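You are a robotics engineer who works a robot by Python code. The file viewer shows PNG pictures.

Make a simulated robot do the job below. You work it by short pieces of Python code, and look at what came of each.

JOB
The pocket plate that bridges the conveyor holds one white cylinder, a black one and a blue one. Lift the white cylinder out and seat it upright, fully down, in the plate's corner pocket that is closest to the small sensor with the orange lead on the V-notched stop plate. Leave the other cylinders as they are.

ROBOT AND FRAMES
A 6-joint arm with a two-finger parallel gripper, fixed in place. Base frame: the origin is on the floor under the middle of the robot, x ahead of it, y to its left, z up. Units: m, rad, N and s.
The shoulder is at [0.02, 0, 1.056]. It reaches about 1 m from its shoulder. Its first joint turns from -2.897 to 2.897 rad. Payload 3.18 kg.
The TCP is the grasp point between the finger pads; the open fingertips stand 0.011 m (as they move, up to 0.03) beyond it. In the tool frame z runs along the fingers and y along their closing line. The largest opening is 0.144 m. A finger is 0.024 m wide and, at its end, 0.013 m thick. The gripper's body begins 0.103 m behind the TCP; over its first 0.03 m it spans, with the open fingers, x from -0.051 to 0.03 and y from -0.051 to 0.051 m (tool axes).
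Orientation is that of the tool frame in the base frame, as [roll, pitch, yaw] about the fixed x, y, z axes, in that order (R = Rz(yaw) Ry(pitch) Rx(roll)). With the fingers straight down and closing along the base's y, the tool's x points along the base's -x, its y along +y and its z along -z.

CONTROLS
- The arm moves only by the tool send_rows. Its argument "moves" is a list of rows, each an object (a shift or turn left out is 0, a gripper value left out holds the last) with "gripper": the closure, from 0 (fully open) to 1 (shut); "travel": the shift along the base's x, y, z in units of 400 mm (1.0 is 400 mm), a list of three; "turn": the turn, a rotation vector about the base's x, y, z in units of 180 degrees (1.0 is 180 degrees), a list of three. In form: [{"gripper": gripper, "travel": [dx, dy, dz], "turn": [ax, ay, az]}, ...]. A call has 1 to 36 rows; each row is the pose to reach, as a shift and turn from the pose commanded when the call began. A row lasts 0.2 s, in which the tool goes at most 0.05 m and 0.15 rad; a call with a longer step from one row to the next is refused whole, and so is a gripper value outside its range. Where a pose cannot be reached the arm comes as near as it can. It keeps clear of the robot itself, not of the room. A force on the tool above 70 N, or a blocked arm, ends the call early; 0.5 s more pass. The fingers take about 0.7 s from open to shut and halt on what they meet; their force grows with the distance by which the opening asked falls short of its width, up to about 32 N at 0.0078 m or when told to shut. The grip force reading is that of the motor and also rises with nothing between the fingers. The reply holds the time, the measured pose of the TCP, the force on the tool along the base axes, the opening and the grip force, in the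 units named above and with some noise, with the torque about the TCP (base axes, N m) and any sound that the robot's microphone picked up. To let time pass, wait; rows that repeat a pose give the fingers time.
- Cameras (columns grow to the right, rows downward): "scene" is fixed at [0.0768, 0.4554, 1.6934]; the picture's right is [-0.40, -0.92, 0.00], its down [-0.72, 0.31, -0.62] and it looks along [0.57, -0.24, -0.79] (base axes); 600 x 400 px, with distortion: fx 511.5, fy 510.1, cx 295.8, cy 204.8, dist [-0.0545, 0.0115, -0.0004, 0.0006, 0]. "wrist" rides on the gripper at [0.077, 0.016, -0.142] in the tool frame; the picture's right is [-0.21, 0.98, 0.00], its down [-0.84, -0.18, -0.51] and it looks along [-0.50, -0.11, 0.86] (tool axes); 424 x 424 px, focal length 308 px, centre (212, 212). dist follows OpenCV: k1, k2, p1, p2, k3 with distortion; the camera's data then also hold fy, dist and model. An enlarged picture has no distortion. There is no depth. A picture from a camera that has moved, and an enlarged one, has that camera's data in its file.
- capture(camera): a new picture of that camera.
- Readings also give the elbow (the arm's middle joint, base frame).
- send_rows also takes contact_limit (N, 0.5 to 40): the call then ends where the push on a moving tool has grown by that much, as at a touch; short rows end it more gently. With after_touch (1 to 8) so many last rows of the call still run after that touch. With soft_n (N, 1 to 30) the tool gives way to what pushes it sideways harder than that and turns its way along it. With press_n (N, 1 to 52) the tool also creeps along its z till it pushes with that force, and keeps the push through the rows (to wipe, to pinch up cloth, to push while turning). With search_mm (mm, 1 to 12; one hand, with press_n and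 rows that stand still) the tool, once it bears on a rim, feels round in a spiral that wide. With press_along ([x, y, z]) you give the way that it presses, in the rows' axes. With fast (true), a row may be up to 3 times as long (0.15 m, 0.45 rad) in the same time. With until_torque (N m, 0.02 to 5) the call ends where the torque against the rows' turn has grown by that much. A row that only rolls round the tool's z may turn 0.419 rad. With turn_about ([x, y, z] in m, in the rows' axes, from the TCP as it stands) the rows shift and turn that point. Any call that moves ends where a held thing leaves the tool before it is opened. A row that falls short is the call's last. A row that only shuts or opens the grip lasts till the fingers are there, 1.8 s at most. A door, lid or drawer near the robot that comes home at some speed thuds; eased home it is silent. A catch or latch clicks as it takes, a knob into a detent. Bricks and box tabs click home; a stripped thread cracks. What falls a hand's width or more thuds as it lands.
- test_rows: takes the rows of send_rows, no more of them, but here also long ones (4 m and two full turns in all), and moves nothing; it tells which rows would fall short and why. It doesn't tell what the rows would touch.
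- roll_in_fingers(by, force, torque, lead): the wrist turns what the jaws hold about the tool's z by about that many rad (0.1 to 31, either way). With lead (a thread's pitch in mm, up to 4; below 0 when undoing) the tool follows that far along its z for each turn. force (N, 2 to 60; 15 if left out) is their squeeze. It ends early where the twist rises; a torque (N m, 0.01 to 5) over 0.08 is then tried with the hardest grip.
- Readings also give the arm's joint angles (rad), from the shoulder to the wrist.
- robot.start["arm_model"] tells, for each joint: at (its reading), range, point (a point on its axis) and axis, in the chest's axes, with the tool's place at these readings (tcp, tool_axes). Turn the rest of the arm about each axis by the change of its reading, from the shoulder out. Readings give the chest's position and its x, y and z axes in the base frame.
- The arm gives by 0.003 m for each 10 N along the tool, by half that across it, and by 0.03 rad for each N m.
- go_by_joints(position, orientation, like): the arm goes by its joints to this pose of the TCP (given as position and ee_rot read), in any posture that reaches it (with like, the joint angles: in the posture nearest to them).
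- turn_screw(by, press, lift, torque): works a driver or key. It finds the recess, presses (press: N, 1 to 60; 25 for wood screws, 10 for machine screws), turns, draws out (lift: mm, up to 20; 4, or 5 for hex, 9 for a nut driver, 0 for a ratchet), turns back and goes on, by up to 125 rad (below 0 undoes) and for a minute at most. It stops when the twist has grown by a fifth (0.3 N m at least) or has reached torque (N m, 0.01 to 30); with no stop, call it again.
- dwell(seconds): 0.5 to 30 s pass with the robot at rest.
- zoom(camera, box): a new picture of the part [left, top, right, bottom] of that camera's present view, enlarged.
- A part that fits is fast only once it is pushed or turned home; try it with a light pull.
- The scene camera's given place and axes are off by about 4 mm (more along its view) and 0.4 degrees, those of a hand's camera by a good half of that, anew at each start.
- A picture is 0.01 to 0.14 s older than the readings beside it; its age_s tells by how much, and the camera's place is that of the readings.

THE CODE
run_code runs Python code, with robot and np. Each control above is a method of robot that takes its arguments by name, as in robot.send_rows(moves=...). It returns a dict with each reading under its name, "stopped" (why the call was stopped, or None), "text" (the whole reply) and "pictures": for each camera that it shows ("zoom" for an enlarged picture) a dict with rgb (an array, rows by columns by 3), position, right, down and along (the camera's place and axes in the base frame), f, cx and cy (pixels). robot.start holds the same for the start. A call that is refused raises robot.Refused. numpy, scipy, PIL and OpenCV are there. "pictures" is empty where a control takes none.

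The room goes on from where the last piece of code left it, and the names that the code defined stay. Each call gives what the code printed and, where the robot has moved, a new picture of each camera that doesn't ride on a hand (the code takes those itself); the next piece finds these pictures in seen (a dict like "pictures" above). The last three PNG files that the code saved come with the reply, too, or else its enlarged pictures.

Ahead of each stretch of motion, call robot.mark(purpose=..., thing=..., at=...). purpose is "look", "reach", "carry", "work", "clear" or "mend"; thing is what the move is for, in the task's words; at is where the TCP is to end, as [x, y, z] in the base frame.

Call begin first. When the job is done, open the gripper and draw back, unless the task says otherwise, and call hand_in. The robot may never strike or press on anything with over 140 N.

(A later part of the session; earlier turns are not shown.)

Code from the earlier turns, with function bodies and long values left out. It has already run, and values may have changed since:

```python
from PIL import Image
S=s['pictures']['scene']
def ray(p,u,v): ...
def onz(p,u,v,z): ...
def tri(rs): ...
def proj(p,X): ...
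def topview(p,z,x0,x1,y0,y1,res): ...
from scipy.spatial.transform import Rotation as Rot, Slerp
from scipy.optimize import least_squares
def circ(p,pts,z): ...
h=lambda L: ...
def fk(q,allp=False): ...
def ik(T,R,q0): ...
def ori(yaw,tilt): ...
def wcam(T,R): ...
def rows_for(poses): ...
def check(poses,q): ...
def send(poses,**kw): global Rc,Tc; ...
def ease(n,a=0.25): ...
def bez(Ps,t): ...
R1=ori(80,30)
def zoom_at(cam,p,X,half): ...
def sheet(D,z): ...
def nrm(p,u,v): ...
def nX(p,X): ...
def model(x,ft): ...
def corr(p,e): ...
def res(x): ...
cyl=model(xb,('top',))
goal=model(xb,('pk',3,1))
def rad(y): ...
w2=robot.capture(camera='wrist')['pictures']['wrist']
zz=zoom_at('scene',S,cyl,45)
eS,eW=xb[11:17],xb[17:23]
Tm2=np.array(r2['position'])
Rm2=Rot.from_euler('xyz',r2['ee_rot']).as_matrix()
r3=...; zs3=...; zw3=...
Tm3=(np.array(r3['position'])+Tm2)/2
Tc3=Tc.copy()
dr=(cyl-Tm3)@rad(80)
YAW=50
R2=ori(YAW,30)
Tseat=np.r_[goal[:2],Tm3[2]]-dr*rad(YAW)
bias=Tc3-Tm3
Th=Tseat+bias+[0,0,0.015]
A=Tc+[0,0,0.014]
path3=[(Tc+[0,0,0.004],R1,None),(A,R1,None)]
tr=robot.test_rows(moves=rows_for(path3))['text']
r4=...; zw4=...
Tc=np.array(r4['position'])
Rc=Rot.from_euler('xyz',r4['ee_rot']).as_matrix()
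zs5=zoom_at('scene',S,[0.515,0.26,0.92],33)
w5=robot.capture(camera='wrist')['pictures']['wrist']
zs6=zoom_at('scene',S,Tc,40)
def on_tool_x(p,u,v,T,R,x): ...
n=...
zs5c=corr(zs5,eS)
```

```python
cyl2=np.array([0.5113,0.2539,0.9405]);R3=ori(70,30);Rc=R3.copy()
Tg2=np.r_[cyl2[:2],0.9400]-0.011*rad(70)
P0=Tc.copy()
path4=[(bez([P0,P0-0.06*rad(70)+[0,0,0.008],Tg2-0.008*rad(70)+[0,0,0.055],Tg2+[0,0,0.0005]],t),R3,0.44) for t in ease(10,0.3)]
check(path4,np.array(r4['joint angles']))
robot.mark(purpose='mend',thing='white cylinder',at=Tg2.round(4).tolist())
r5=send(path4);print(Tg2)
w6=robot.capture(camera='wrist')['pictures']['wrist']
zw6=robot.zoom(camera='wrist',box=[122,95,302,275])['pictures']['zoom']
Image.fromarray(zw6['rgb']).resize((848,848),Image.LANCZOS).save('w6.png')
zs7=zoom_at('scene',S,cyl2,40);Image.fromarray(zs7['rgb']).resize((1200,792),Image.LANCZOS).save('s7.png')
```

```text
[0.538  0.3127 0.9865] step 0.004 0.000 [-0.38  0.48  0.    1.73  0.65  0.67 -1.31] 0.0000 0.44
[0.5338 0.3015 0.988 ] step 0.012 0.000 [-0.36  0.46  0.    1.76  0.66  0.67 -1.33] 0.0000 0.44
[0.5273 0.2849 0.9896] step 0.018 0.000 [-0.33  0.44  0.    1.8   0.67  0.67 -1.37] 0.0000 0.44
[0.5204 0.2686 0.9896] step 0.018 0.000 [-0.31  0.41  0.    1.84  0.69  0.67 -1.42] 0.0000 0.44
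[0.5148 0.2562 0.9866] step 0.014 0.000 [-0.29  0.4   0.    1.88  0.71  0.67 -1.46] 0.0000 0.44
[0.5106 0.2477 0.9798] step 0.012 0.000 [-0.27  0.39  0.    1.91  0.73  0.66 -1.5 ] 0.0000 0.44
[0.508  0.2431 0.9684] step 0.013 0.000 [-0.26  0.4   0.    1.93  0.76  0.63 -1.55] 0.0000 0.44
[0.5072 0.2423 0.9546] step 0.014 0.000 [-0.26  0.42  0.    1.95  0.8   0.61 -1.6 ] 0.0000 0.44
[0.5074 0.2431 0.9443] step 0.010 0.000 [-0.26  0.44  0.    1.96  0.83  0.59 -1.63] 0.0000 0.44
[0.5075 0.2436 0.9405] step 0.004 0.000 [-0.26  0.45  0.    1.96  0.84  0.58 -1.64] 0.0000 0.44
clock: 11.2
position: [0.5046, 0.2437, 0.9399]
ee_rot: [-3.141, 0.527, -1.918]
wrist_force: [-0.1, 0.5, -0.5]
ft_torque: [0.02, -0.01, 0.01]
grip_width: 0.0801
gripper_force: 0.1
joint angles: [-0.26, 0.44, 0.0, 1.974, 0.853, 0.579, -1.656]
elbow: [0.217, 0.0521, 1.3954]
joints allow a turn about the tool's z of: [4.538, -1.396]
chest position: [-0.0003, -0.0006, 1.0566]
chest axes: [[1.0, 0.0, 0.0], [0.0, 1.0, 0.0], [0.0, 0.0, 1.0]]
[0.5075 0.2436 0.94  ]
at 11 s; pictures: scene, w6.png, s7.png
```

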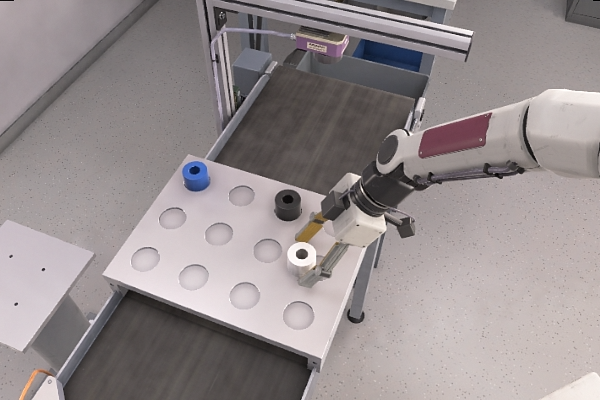

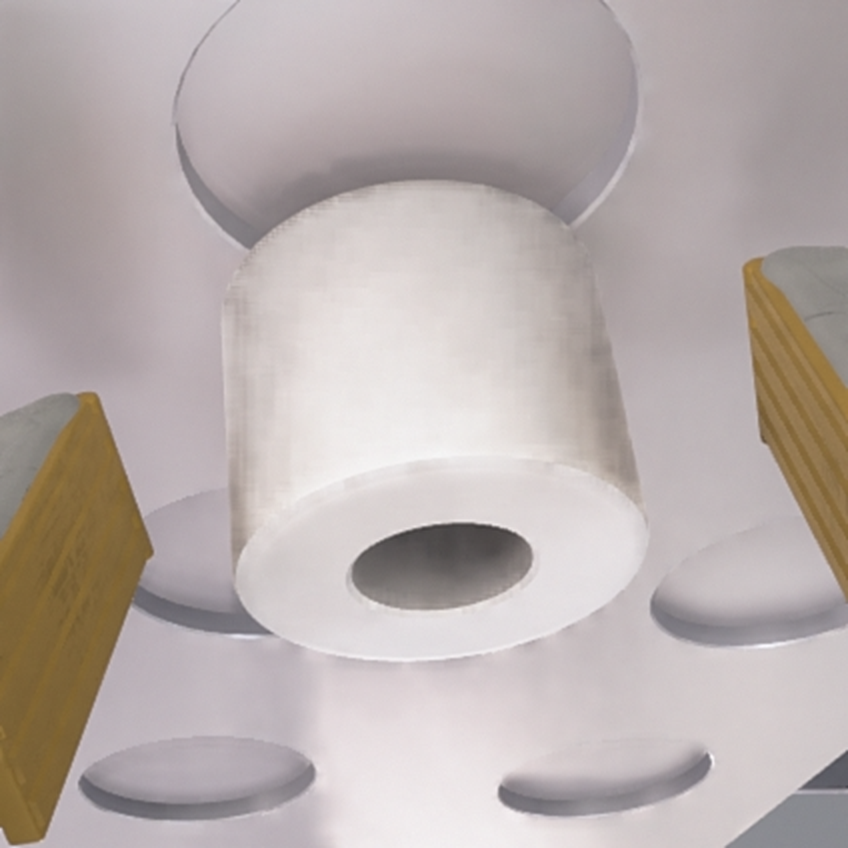

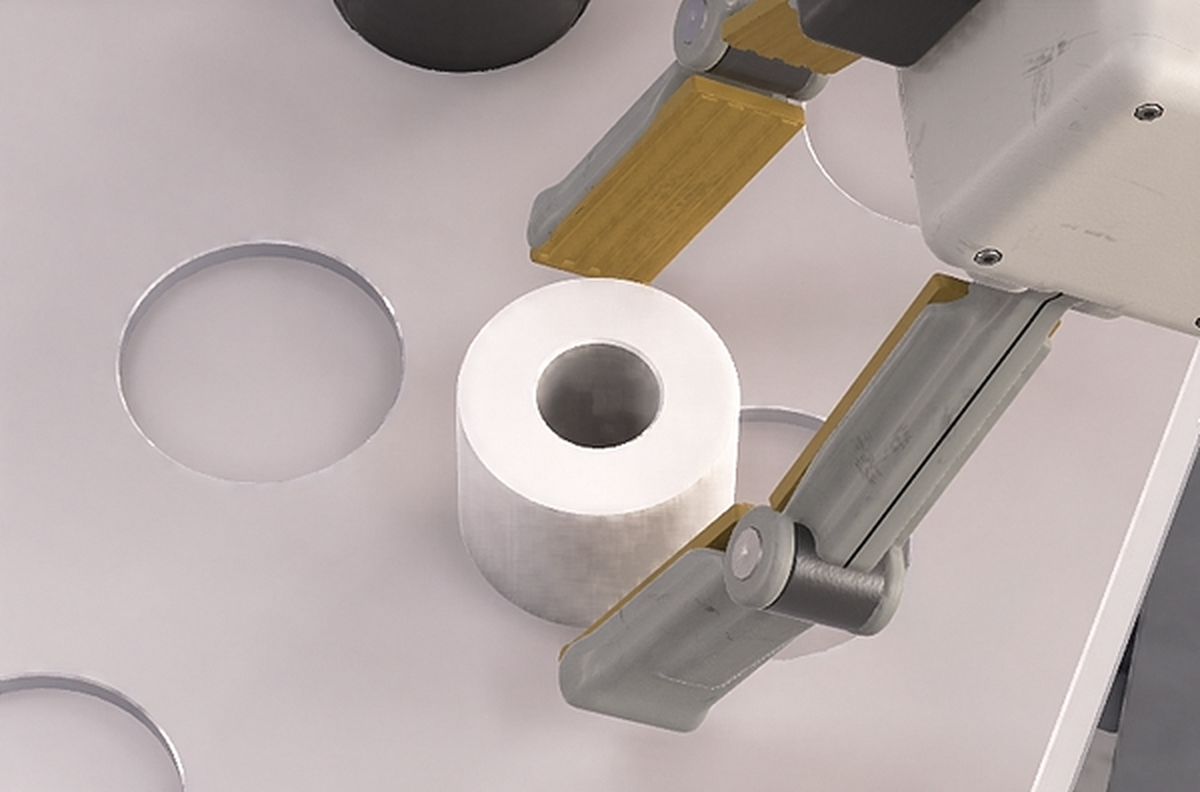

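```python
Tq=Tc+np.array([0.0022,-0.0004,0])
robot.mark(purpose='mend',thing='white cylinder',at=(Tg2+[0,0,0.012]).round(4).tolist())
r6=send([(Tq,R3,0.52),(Tq,R3,1.0)])
BOX=[137,105,287,255]
za=robot.zoom(camera='wrist',box=BOX)['pictures']['zoom']
if 0.046<r6['grip_width']<0.052 and r6['stopped'] is None:
    r7=send([(Tq+[0,0,dz],R3,1.0) for dz in (0.003,0.009,0.012)])
    zb=robot.zoom(camera='wrist',box=BOX)['pictures']['zoom']
    zs8=zoom_at('scene',S,cyl2,33);Image.fromarray(zs8['rgb']).resize((1200,792),Image.LANCZOS).save('s8.png')
    zc=robot.zoom(camera='wrist',box=BOX)['pictures']['zoom']
    Image.fromarray(np.hstack([za['rgb'],zb['rgb'],zc['rgb']])).save('w7.png')
```

```text
clock: 12.5
position: [0.5068, 0.2425, 0.9406]
ee_rot: [-3.141, 0.527, -1.918]
wrist_force: [-0.4, 0.2, -0.1]
ft_torque: [0.0, 0.04, -0.01]
grip_width: 0.0498
gripper_force: 31.9
joint angles: [-0.258, 0.445, 0.0, 1.967, 0.85, 0.583, -1.653]
elbow: [0.2175, 0.0506, 1.3935]
joints allow a turn about the tool's z of: [4.538, -1.396]
chest position: [-0.0003, -0.0006, 1.0566]
chest axes: [[1.0, 0.0, 0.0], [0.0, 1.0, 0.0], [0.0, 0.0, 1.0]]
clock: 13.6
position: [0.5105, 0.2428, 0.9533]
ee_rot: [-3.141, 0.527, -1.918]
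wrist_force: [0.7, -0.3, -0.1]
ft_torque: [-0.03, 0.02, -0.01]
grip_width: 0.0498
gripper_force: 31.6
joint angles: [-0.257, 0.426, 0.0, 1.946, 0.806, 0.609, -1.602]
elbow: [0.213, 0.0499, 1.3984]
joints allow a turn about the tool's z of: [4.538, -1.396]
chest position: [-0.0003, -0.0006, 1.0566]
chest axes: [[1.0, 0.0, 0.0], [0.0, 1.0, 0.0], [0.0, 0.0, 1.0]]
at 14 s; pictures: scene, s8.png, w7.png
```

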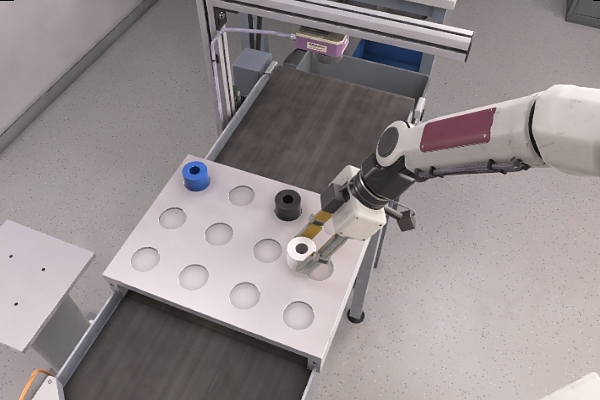

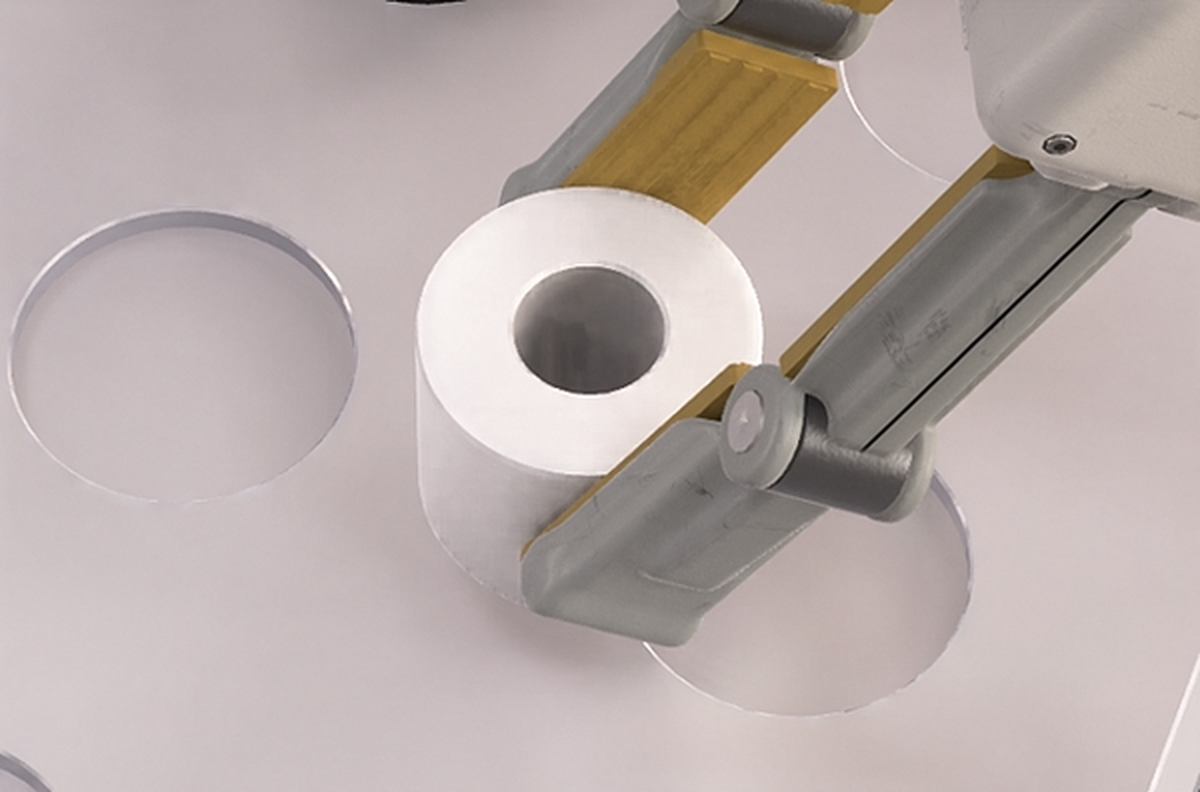

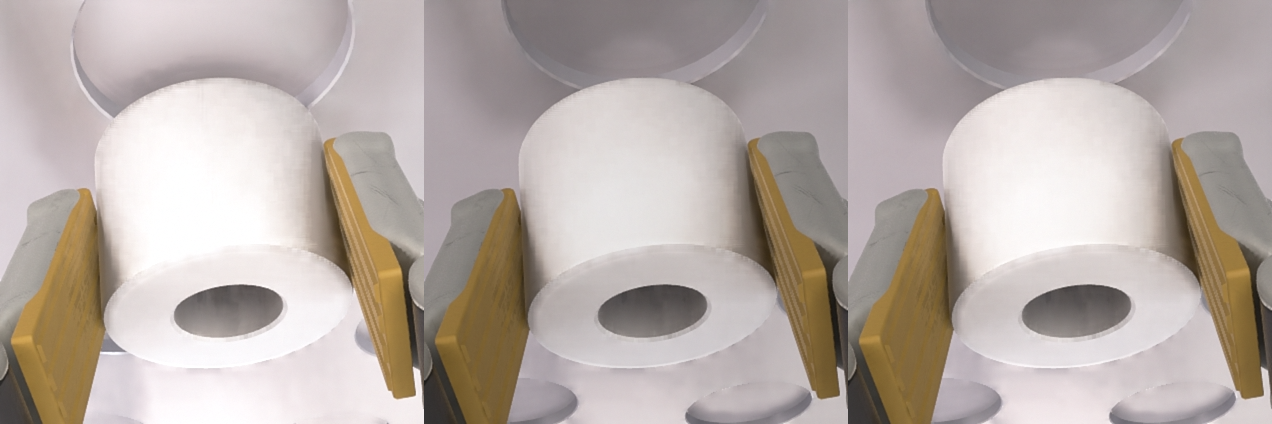

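```python
dr=0.012
Tseat=np.r_[goal[:2],0.9353]-dr*rad(YAW)
Th=Tseat+[0.001,0.0005,0.0135]
A=Tc.copy()
path5=[(bez([A,A+(Th-A)*0.25+[0,0,0.015],A+(Th-A)*0.85+[0,0,0.02],Th],t),ori(70+(YAW-70)*t,30),1.0) for t in ease(17,0.3)]
check(path5,np.array(r7['joint angles']))
robot.mark(purpose='carry',thing='white cylinder',at=Tseat.round(4).tolist())
r8=send(path5);print(Tseat)
zw8=robot.zoom(camera='wrist',box=[137,90,287,240])['pictures']['zoom']
Image.fromarray(zw8['rgb']).resize((848,848),Image.LANCZOS).save('w8.png')
zs9=zoom_at('scene',S,goal+[0,0,.02],33);Image.fromarray(zs9['rgb']).resize((1200,792),Image.LANCZOS).save('s9.png')
w8=robot.capture(camera='wrist')['pictures']['wrist'];Image.fromarray(w8['rgb']).resize((848,848),Image.LANCZOS).save('w8f.png')
```

```text
[0.5105 0.2448 0.9528] step 0.002 0.003 [-0.26  0.43  0.    1.94  0.8   0.6  -1.59] 0.0000 1.0
[0.5128 0.2498 0.9539] step 0.006 0.009 [-0.28  0.43  0.    1.93  0.79  0.6  -1.56] 0.0000 1.0
[0.5171 0.2589 0.9554] step 0.010 0.014 [-0.29  0.44  0.    1.91  0.78  0.59 -1.52] 0.0000 1.0
[0.5236 0.273  0.9574] step 0.016 0.020 [-0.32  0.46  0.    1.88  0.76  0.58 -1.45] 0.0000 1.0
[0.5328 0.2928 0.9597] step 0.022 0.026 [-0.36  0.48  0.    1.83  0.72  0.57 -1.36] 0.0000 1.0
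[0.5441 0.3171 0.9616] step 0.027 0.029 [-0.4   0.51  0.    1.77  0.67  0.56 -1.24] 0.0000 1.0
[0.556  0.3428 0.9629] step 0.028 0.029 [-0.44  0.55  0.    1.69  0.61  0.55 -1.12] 0.0000 1.0
[0.5682 0.369  0.9636] step 0.029 0.029 [-0.48  0.59  0.    1.61  0.54  0.56 -0.99] 0.0000 1.0
[0.5802 0.3951 0.9635] step 0.029 0.029 [-0.52  0.64  0.    1.52  0.47  0.57 -0.86] 0.0000 1.0
[0.5919 0.4202 0.9627] step 0.028 0.029 [-0.55  0.69  0.    1.42  0.41  0.58 -0.74] 0.0000 1.0
[0.6028 0.4437 0.9611] step 0.026 0.029 [-0.58  0.75  0.    1.33  0.34  0.61 -0.63] 0.0000 1.0
[0.6126 0.4647 0.9586] step 0.023 0.029 [-0.61  0.8   0.    1.23  0.28  0.63 -0.53] 0.0000 1.0
[0.62   0.4807 0.9557] step 0.018 0.026 [-0.63  0.84  0.    1.16  0.24  0.65 -0.45] 0.0000 1.0
[0.6249 0.4912 0.953 ] step 0.012 0.020 [-0.64  0.87  0.    1.1   0.21  0.67 -0.39] 0.0000 1.0
[0.6278 0.4975 0.9508] step 0.007 0.014 [-0.65  0.89  0.    1.07  0.19  0.68 -0.35] 0.0000 1.0
[0.6293 0.5007 0.9493] step 0.004 0.009 [-0.65  0.9   0.    1.05  0.18  0.68 -0.33] 0.0000 1.0
[0.6297 0.5017 0.9488] step 0.001 0.003 [-0.65  0.91  0.    1.05  0.17  0.68 -0.33] 0.0000 1.0
clock: 17.3
position: [0.6285, 0.5008, 0.9499]
ee_rot: [-3.14, 0.527, -2.265]
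wrist_force: [0.3, 0.0, -0.1]
ft_torque: [-0.02, 0.01, 0.01]
grip_width: 0.0498
gripper_force: 31.8
joint angles: [-0.649, 0.895, 0.0, 1.07, 0.185, 0.668, -0.342]
elbow: [0.2859, 0.199, 1.2728]
joints allow a turn about the tool's z of: [3.316, -2.618]
chest position: [-0.0003, -0.0006, 1.0566]
chest axes: [[1.0, 0.0, 0.0], [0.0, 1.0, 0.0], [0.0, 0.0, 1.0]]
[0.6287 0.5012 0.9353]
at 17 s; pictures: scene, w8.png, s9.png, w8f.png
```

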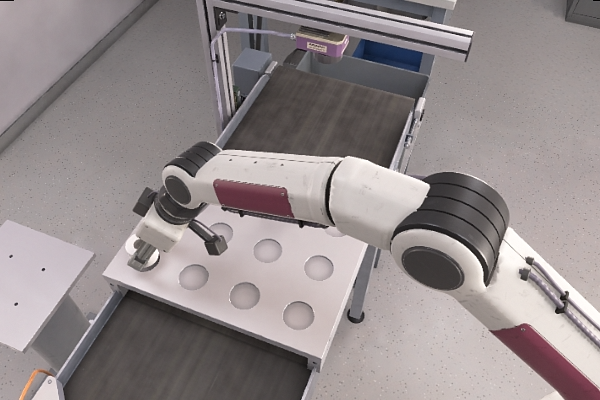

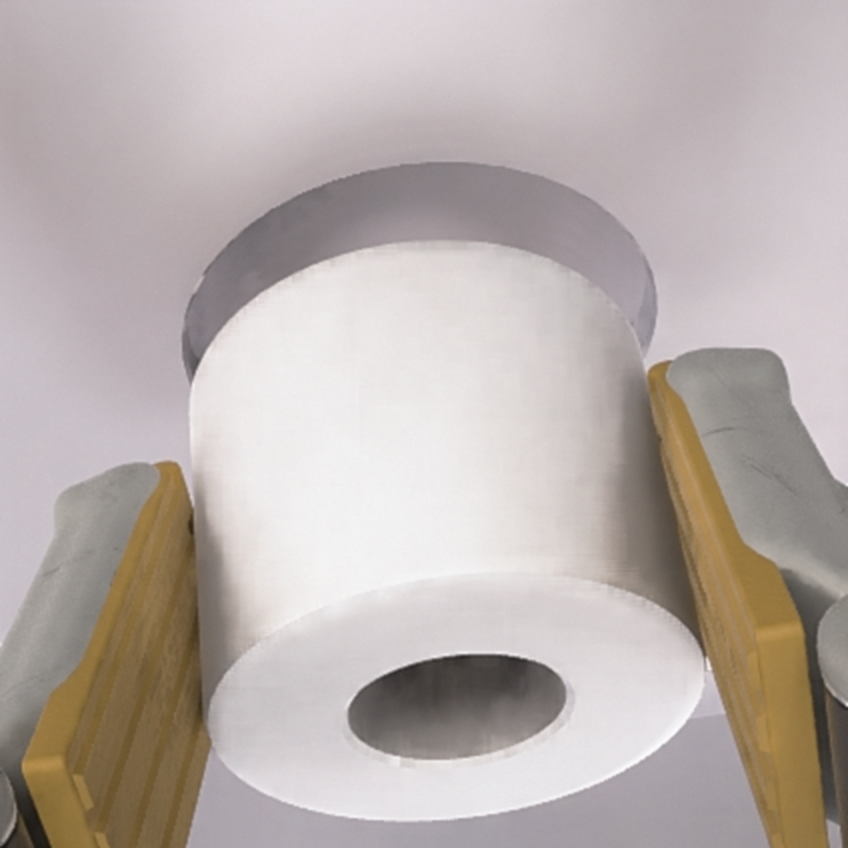

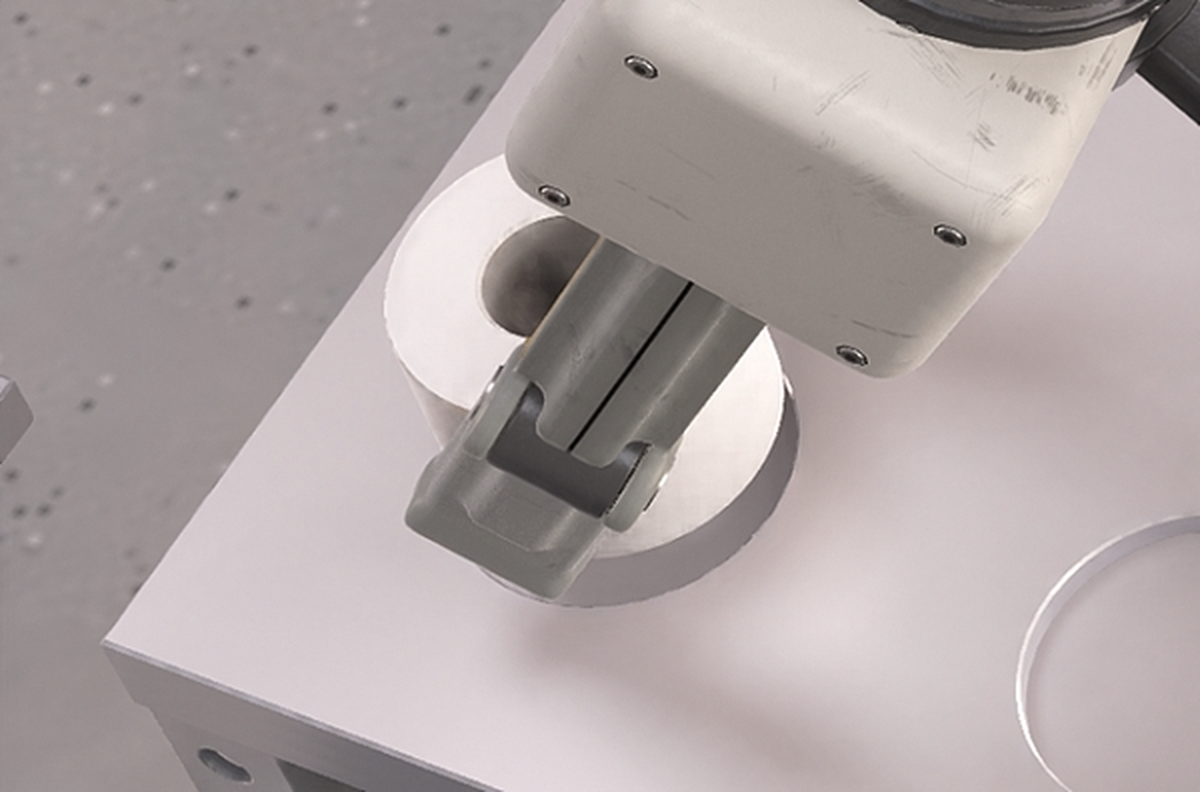

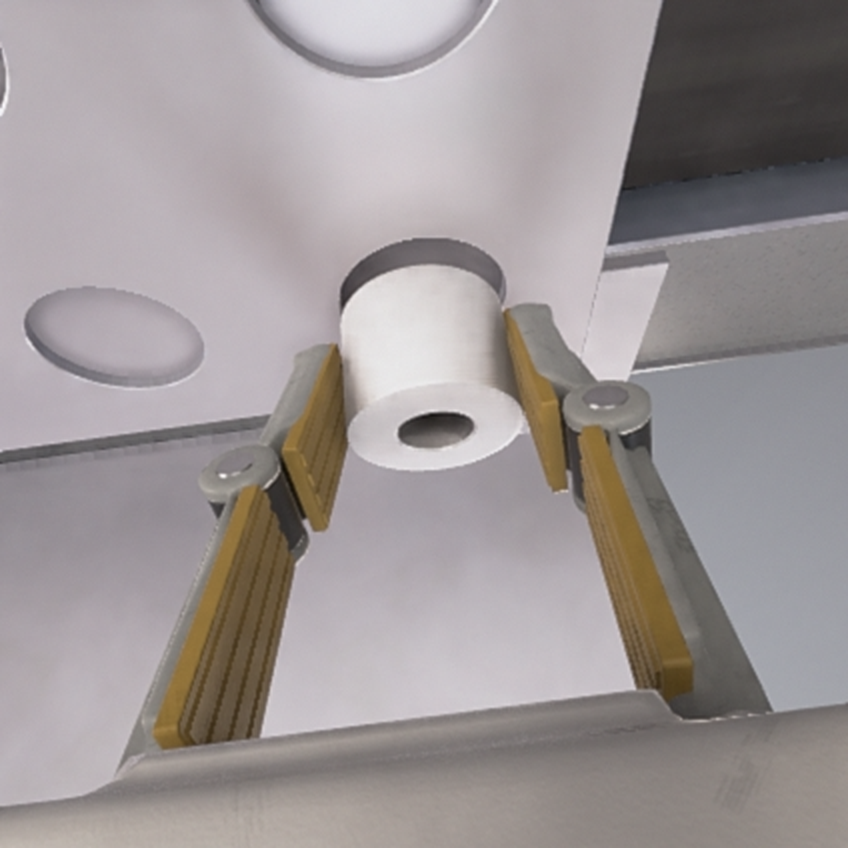

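```python
def circR(p,pts,z,R):
    Q=np.array([onz(p,u,v,z)[:2] for u,v in pts])
    o=least_squares(lambda c:np.linalg.norm(Q-c,axis=1)-R,goal[:2]);return o.x,np.abs(o.fun).max().round(4)
pw=corr(zw8,eW);ps=corr(zs9,eS)
rimW=h([(182,340),(657,302),(440,161),(300,192),(580,196),(215,259),(640,251)])
botW=h([(440,240),(300,272),(570,274),(222,332),(625,331)])
rimS=h([(800,428),(590,606),(750,540),(700,577),(790,385)])
botS=h([(783,400),(600,558),(700,520),(750,468)])
for z in (0.900,0.9011,0.902): print('rim',z,circR(pw,rimW,z,0.0269),circR(ps,rimS,z,0.0269),circ(pw,rimW,z)[0])
for z in (0.909,0.910,0.911,0.912): print('bot',z,circR(pw,botW,z,0.025),circR(ps,botS,z,0.025),circ(pw,botW,z)[0])
topW=h([(209,722),(706,668),(410,821),(510,572),(300,620),(600,780)])
topS=h([(385,295),(410,367),(420,213),(470,169),(450,402)])
for z in (0.949,0.950,0.951): print('top',z,circR(pw,topW,z,0.025),circR(ps,topS,z,0.025))
```

```text
rim 0.9 (array([0.6373, 0.513 ]), np.float64(0.0003)) (array([0.6372, 0.5101]), np.float64(0.0001)) [0.6373 0.513  0.0269]
rim 0.9011 (array([0.6367, 0.5123]), np.float64(0.0003)) (array([0.6364, 0.5101]), np.float64(0.0001)) [0.6364 0.512  0.0266]
rim 0.902 (array([0.6361, 0.5117]), np.float64(0.0004)) (array([0.6358, 0.51  ]), np.float64(0.0001)) [0.6356 0.5113 0.0265]
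bot 0.909 (array([0.6383, 0.5117]), np.float64(0.0004)) (array([0.6383, 0.5091]), np.float64(0.0006)) [0.6372 0.511  0.0239]
bot 0.91 (array([0.6377, 0.511 ]), np.float64(0.0005)) (array([0.6376, 0.5091]), np.float64(0.0006)) [0.6363 0.5101 0.0237]
bot 0.911 (array([0.637 , 0.5103]), np.float64(0.0006)) (array([0.6369, 0.509 ]), np.float64(0.0006)) [0.6354 0.5093 0.0236]
bot 0.912 (array([0.6363, 0.5095]), np.float64(0.0006)) (array([0.6362, 0.509 ]), np.float64(0.0006)) [0.6345 0.5084 0.0234]
top 0.949 (array([0.6369, 0.511 ]), np.float64(0.0007)) (array([0.6369, 0.508 ]), np.float64(0.0002))
top 0.95 (array([0.6356, 0.5097]), np.float64(0.0011)) (array([0.6362, 0.5078]), np.float64(0.0002))
top 0.951 (array([0.6343, 0.5084]), np.float64(0.0014)) (array([0.6354, 0.5077]), np.float64(0.0002))
at 17 s; pictures: none, as the robot has not moved
```

```python
B=Tc+np.array([-0.0005,0.0017,0])
robot.mark(purpose='carry',thing='white cylinder',at=[0.628,0.5025,0.9353])
r9=send([(B+[0,0,-dz],R2,1.0) for dz in (0.003,0.006,0.009,0.012,0.0145,0.0165,0.018)],contact_limit=5)
zw9=robot.zoom(camera='wrist',box=[137,90,287,240])['pictures']['zoom']
Image.fromarray(zw9['rgb']).resize((848,848),Image.LANCZOS).save('w9.png')
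zs10=zoom_at('scene',S,goal+[0,0,.02],33);Image.fromarray(zs10['rgb']).resize((1200,792),Image.LANCZOS).save('s10.png')
```

```text
clock: 19.5
position: [0.6292, 0.5023, 0.9348]
ee_rot: [-3.141, 0.529, -2.262]
wrist_force: [-0.2, -0.3, 1.4]
ft_torque: [0.04, 0.0, 0.0]
grip_width: 0.0498
gripper_force: 31.8
joint angles: [-0.651, 0.915, 0.0, 1.073, 0.19, 0.646, -0.349]
elbow: [0.2855, 0.2031, 1.2666]
joints allow a turn about the tool's z of: [3.316, -2.618]
chest position: [-0.0003, -0.0006, 1.0566]
chest axes: [[1.0, 0.0, 0.0], [0.0, 1.0, 0.0], [0.0, 0.0, 1.0]]
stopped in row 7: the force on the tool changed by as much as was asked; the commanded pose now lies on the row's line, as far along as the tool got
at 19 s; pictures: scene, w9.png, s10.png
```

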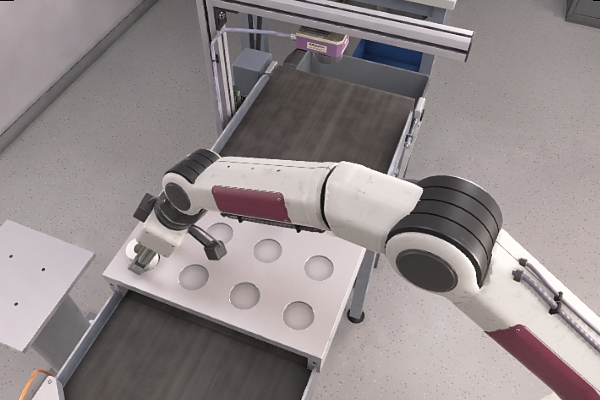

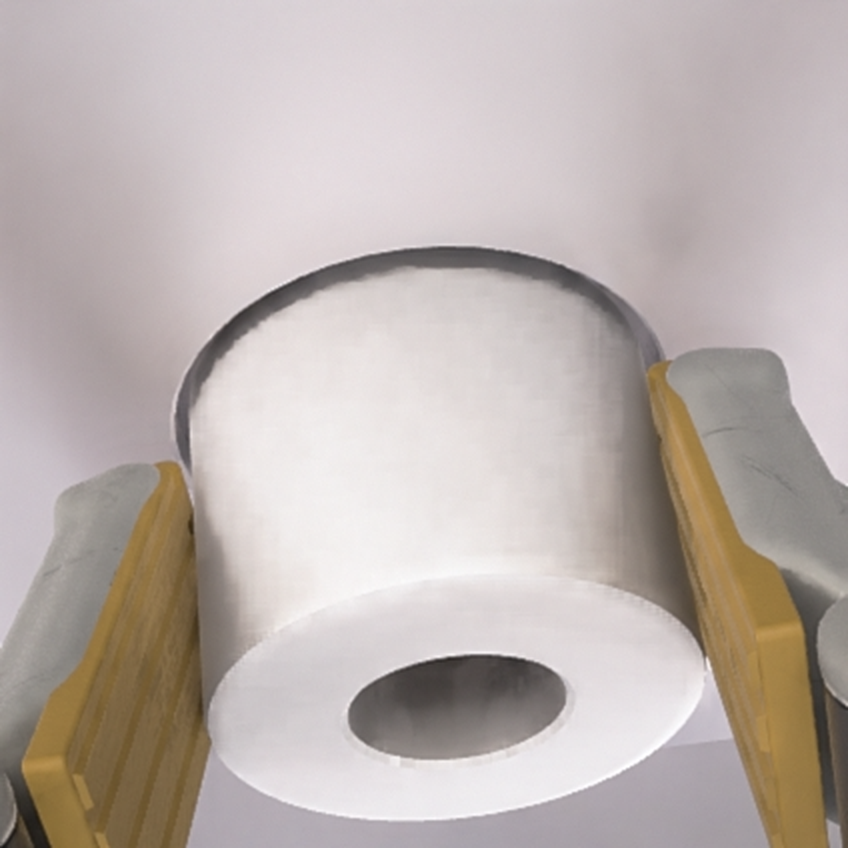

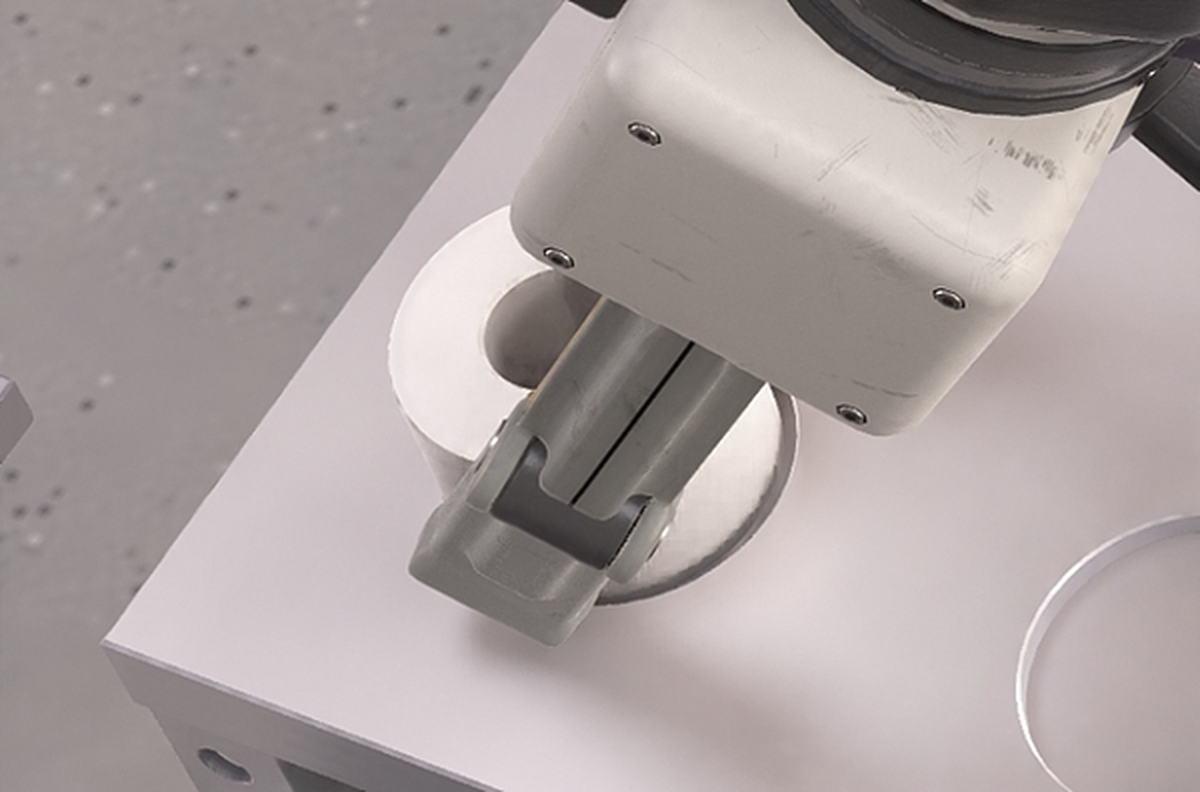

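```python
Tc=np.array(r9['position']);Rc=R2.copy()
E=Tc-0.085*rad(YAW)+[0,0,0.095]
path6=[(Tc.copy(),R2,0.42)]+[(bez([Tc,Tc-0.06*R2[:,2],E],t),R2,0.42) for t in ease(7,0.3)]
check(path6,np.array(r9['joint angles']))
robot.mark(purpose='clear',thing='white cylinder',at=E.round(4).tolist())
r10=send(path6)
w10=robot.capture(camera='wrist')['pictures']['wrist']
zw10=zoom_at('wrist',w10,goal+[0,0,.018],50);Image.fromarray(zw10['rgb']).resize((848,848),Image.LANCZOS).save('w10.png')
zs11=zoom_at('scene',S,goal+[0,0,.02],33);Image.fromarray(zs11['rgb']).resize((1200,792),Image.LANCZOS).save('s11.png')
Image.fromarray(w10['rgb']).resize((848,848),Image.LANCZOS).save('w10f.png')
```

```text
[0.6292 0.5023 0.9348] step 0.000 0.000 [-0.65  0.92  0.    1.06  0.18  0.65 -0.33] 0.0000 0.42
[0.6273 0.5    0.9398] step 0.006 0.000 [-0.65  0.91  0.    1.08  0.18  0.65 -0.34] 0.0000 0.42
[0.6211 0.4926 0.9547] step 0.018 0.000 [-0.65  0.86  0.    1.12  0.18  0.66 -0.34] 0.0000 0.42
[0.6113 0.481  0.9747] step 0.025 0.000 [-0.64  0.8   0.    1.18  0.19  0.66 -0.35] 0.0000 0.42
[0.6002 0.4677 0.9941] step 0.026 0.000 [-0.64  0.73  0.    1.25  0.19  0.66 -0.36] 0.0000 0.42
[0.5877 0.4528 1.0127] step 0.027 0.000 [-0.63  0.67  0.    1.32  0.2   0.66 -0.37] 0.0000 0.42
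[0.578  0.4412 1.0256] step 0.020 0.000 [-0.62  0.62  0.    1.37  0.2   0.66 -0.38] 0.0000 0.42
[0.5746 0.4372 1.0298] step 0.007 0.000 [-0.62  0.6   0.    1.38  0.2   0.66 -0.38] 0.0000 0.42
clock: 22.0
position: [0.5729, 0.4364, 1.0301]
ee_rot: [-3.141, 0.53, -2.262]
wrist_force: [0.1, -0.1, -1.7]
ft_torque: [-0.02, 0.0, 0.01]
grip_width: 0.0841
gripper_force: 0.0
joint angles: [-0.62, 0.59, 0.0, 1.401, 0.216, 0.646, -0.4]
elbow: [0.2255, 0.1433, 1.3621]
joints allow a turn about the tool's z of: [3.316, -2.618]
chest position: [-0.0003, -0.0006, 1.0566]
chest axes: [[1.0, 0.0, 0.0], [0.0, 1.0, 0.0], [0.0, 0.0, 1.0]]
at 22 s; pictures: scene, w10.png, s11.png, w10f.png
```

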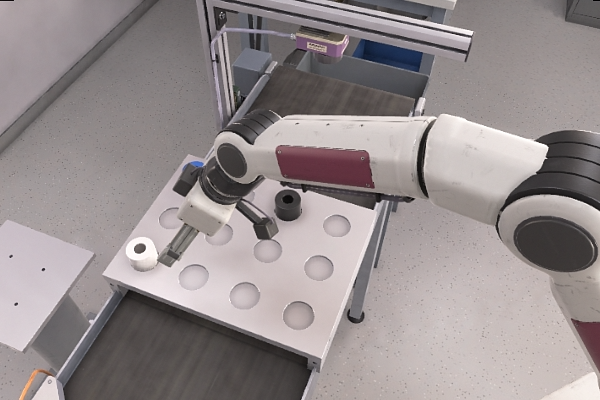

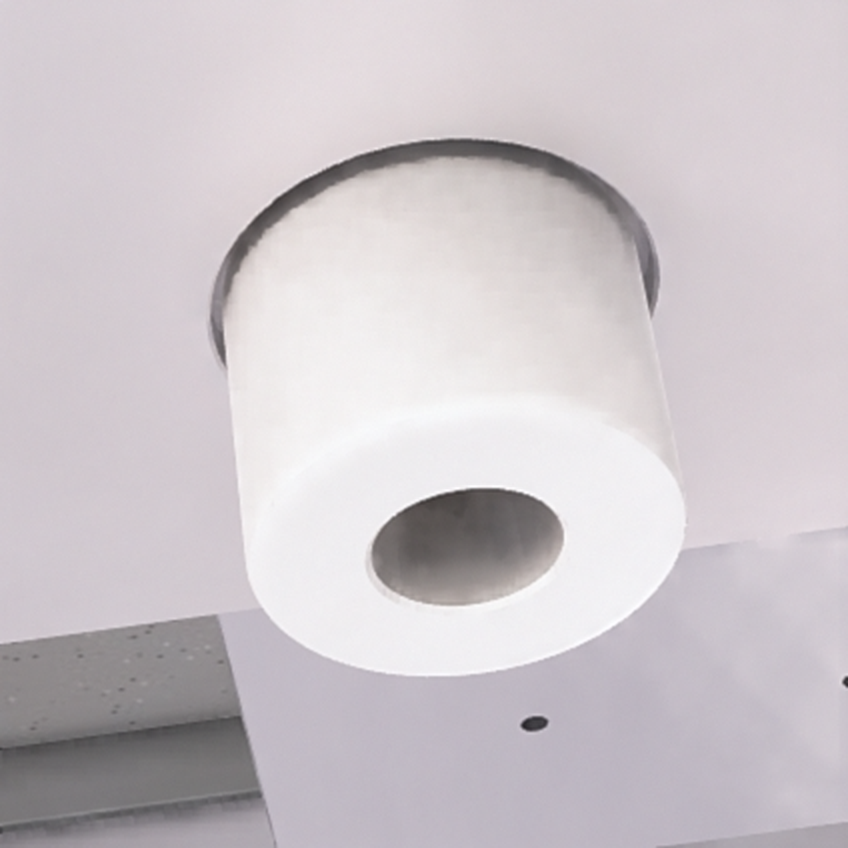

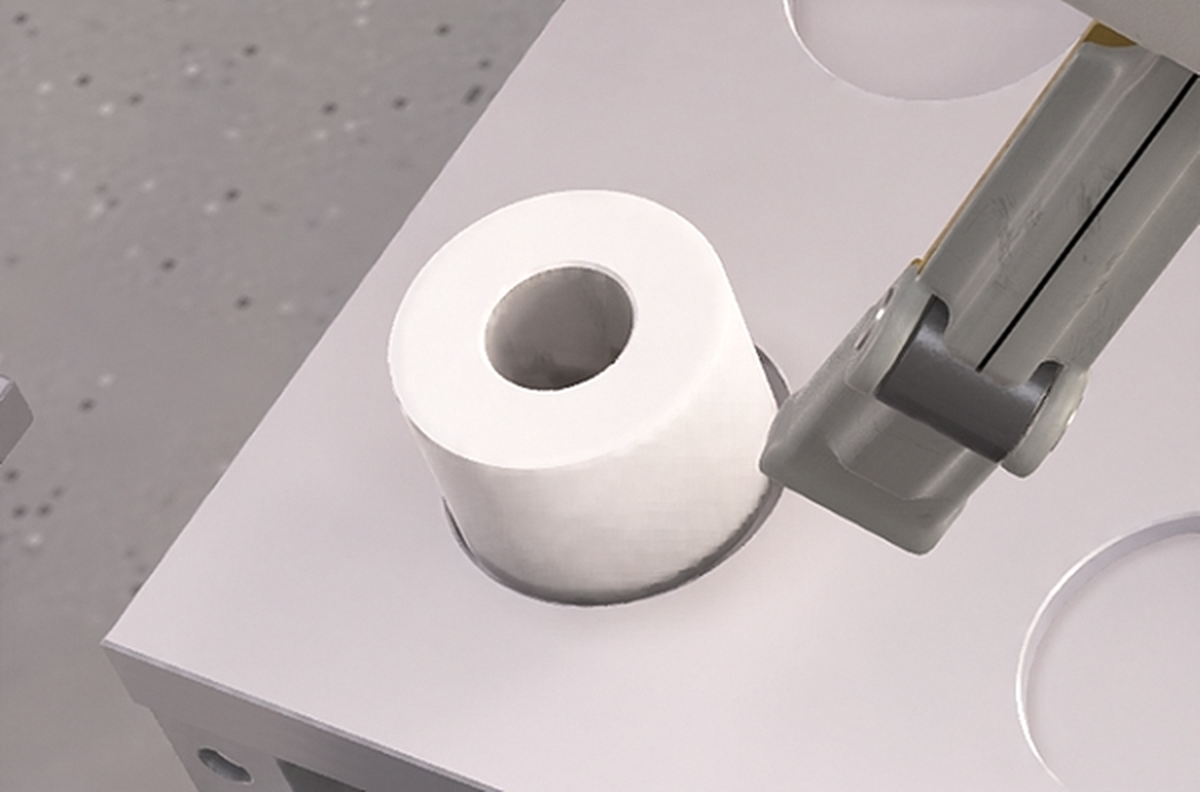

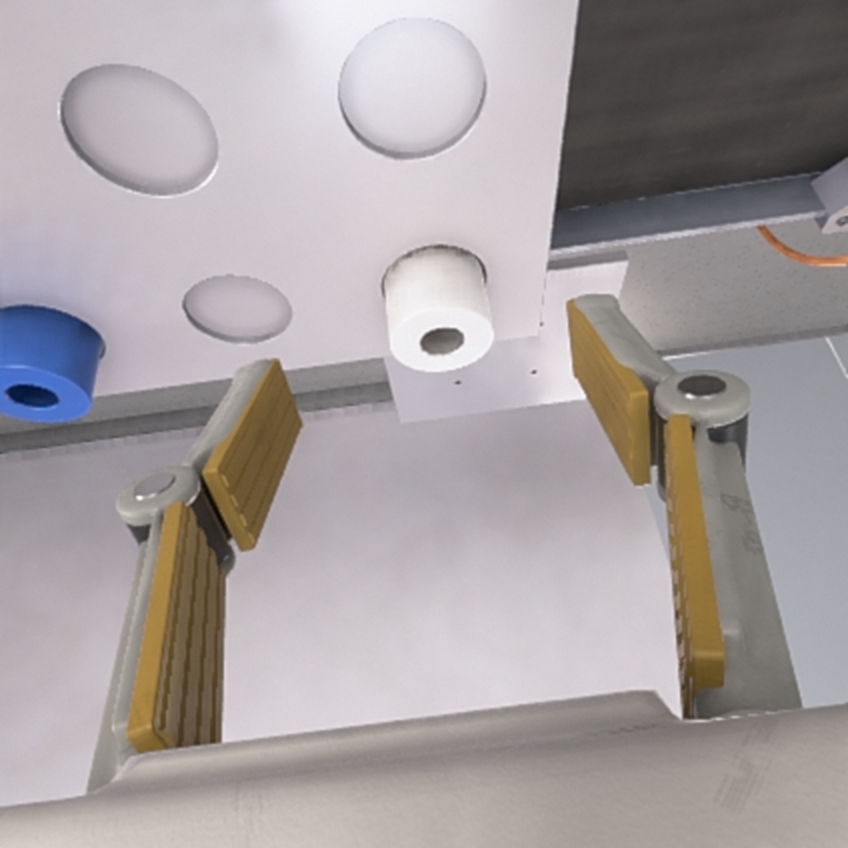

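```python
print('white top',tri([ray(corr(zs11,eS),559/2,327/2),ray(corr(zw10,eW),466/2,546/2)]),'goal',goal)
print('at seated height',onz(corr(zs11,eS),559/2,327/2,0.9356))
print('blue',onz(corr(w10,eW),31/2,396/2,0.9356),'start',onz(corr(S,eS),486/2.5,425/2.5,0.9356))
print('black patch diff',np.abs(seen['scene']['rgb'][192:222,272:304].astype(float)-S['rgb'][192:222,272:304]).mean())
```

```text
white top (array([0.6351, 0.511 , 0.9375]), [np.float64(0.000723796023022225), np.float64(0.0007237960230222585)]) goal [0.6364 0.5104 0.9011]
at seated height [0.6374 0.5111 0.9356]
blue [0.7767 0.3705 0.9356] start [0.7785 0.3692 0.9356]
black patch diff 3.3899305555555554
at 22 s; pictures: none, as the robot has not moved
```

Request:
hand_in()

```text
Handed in.
```

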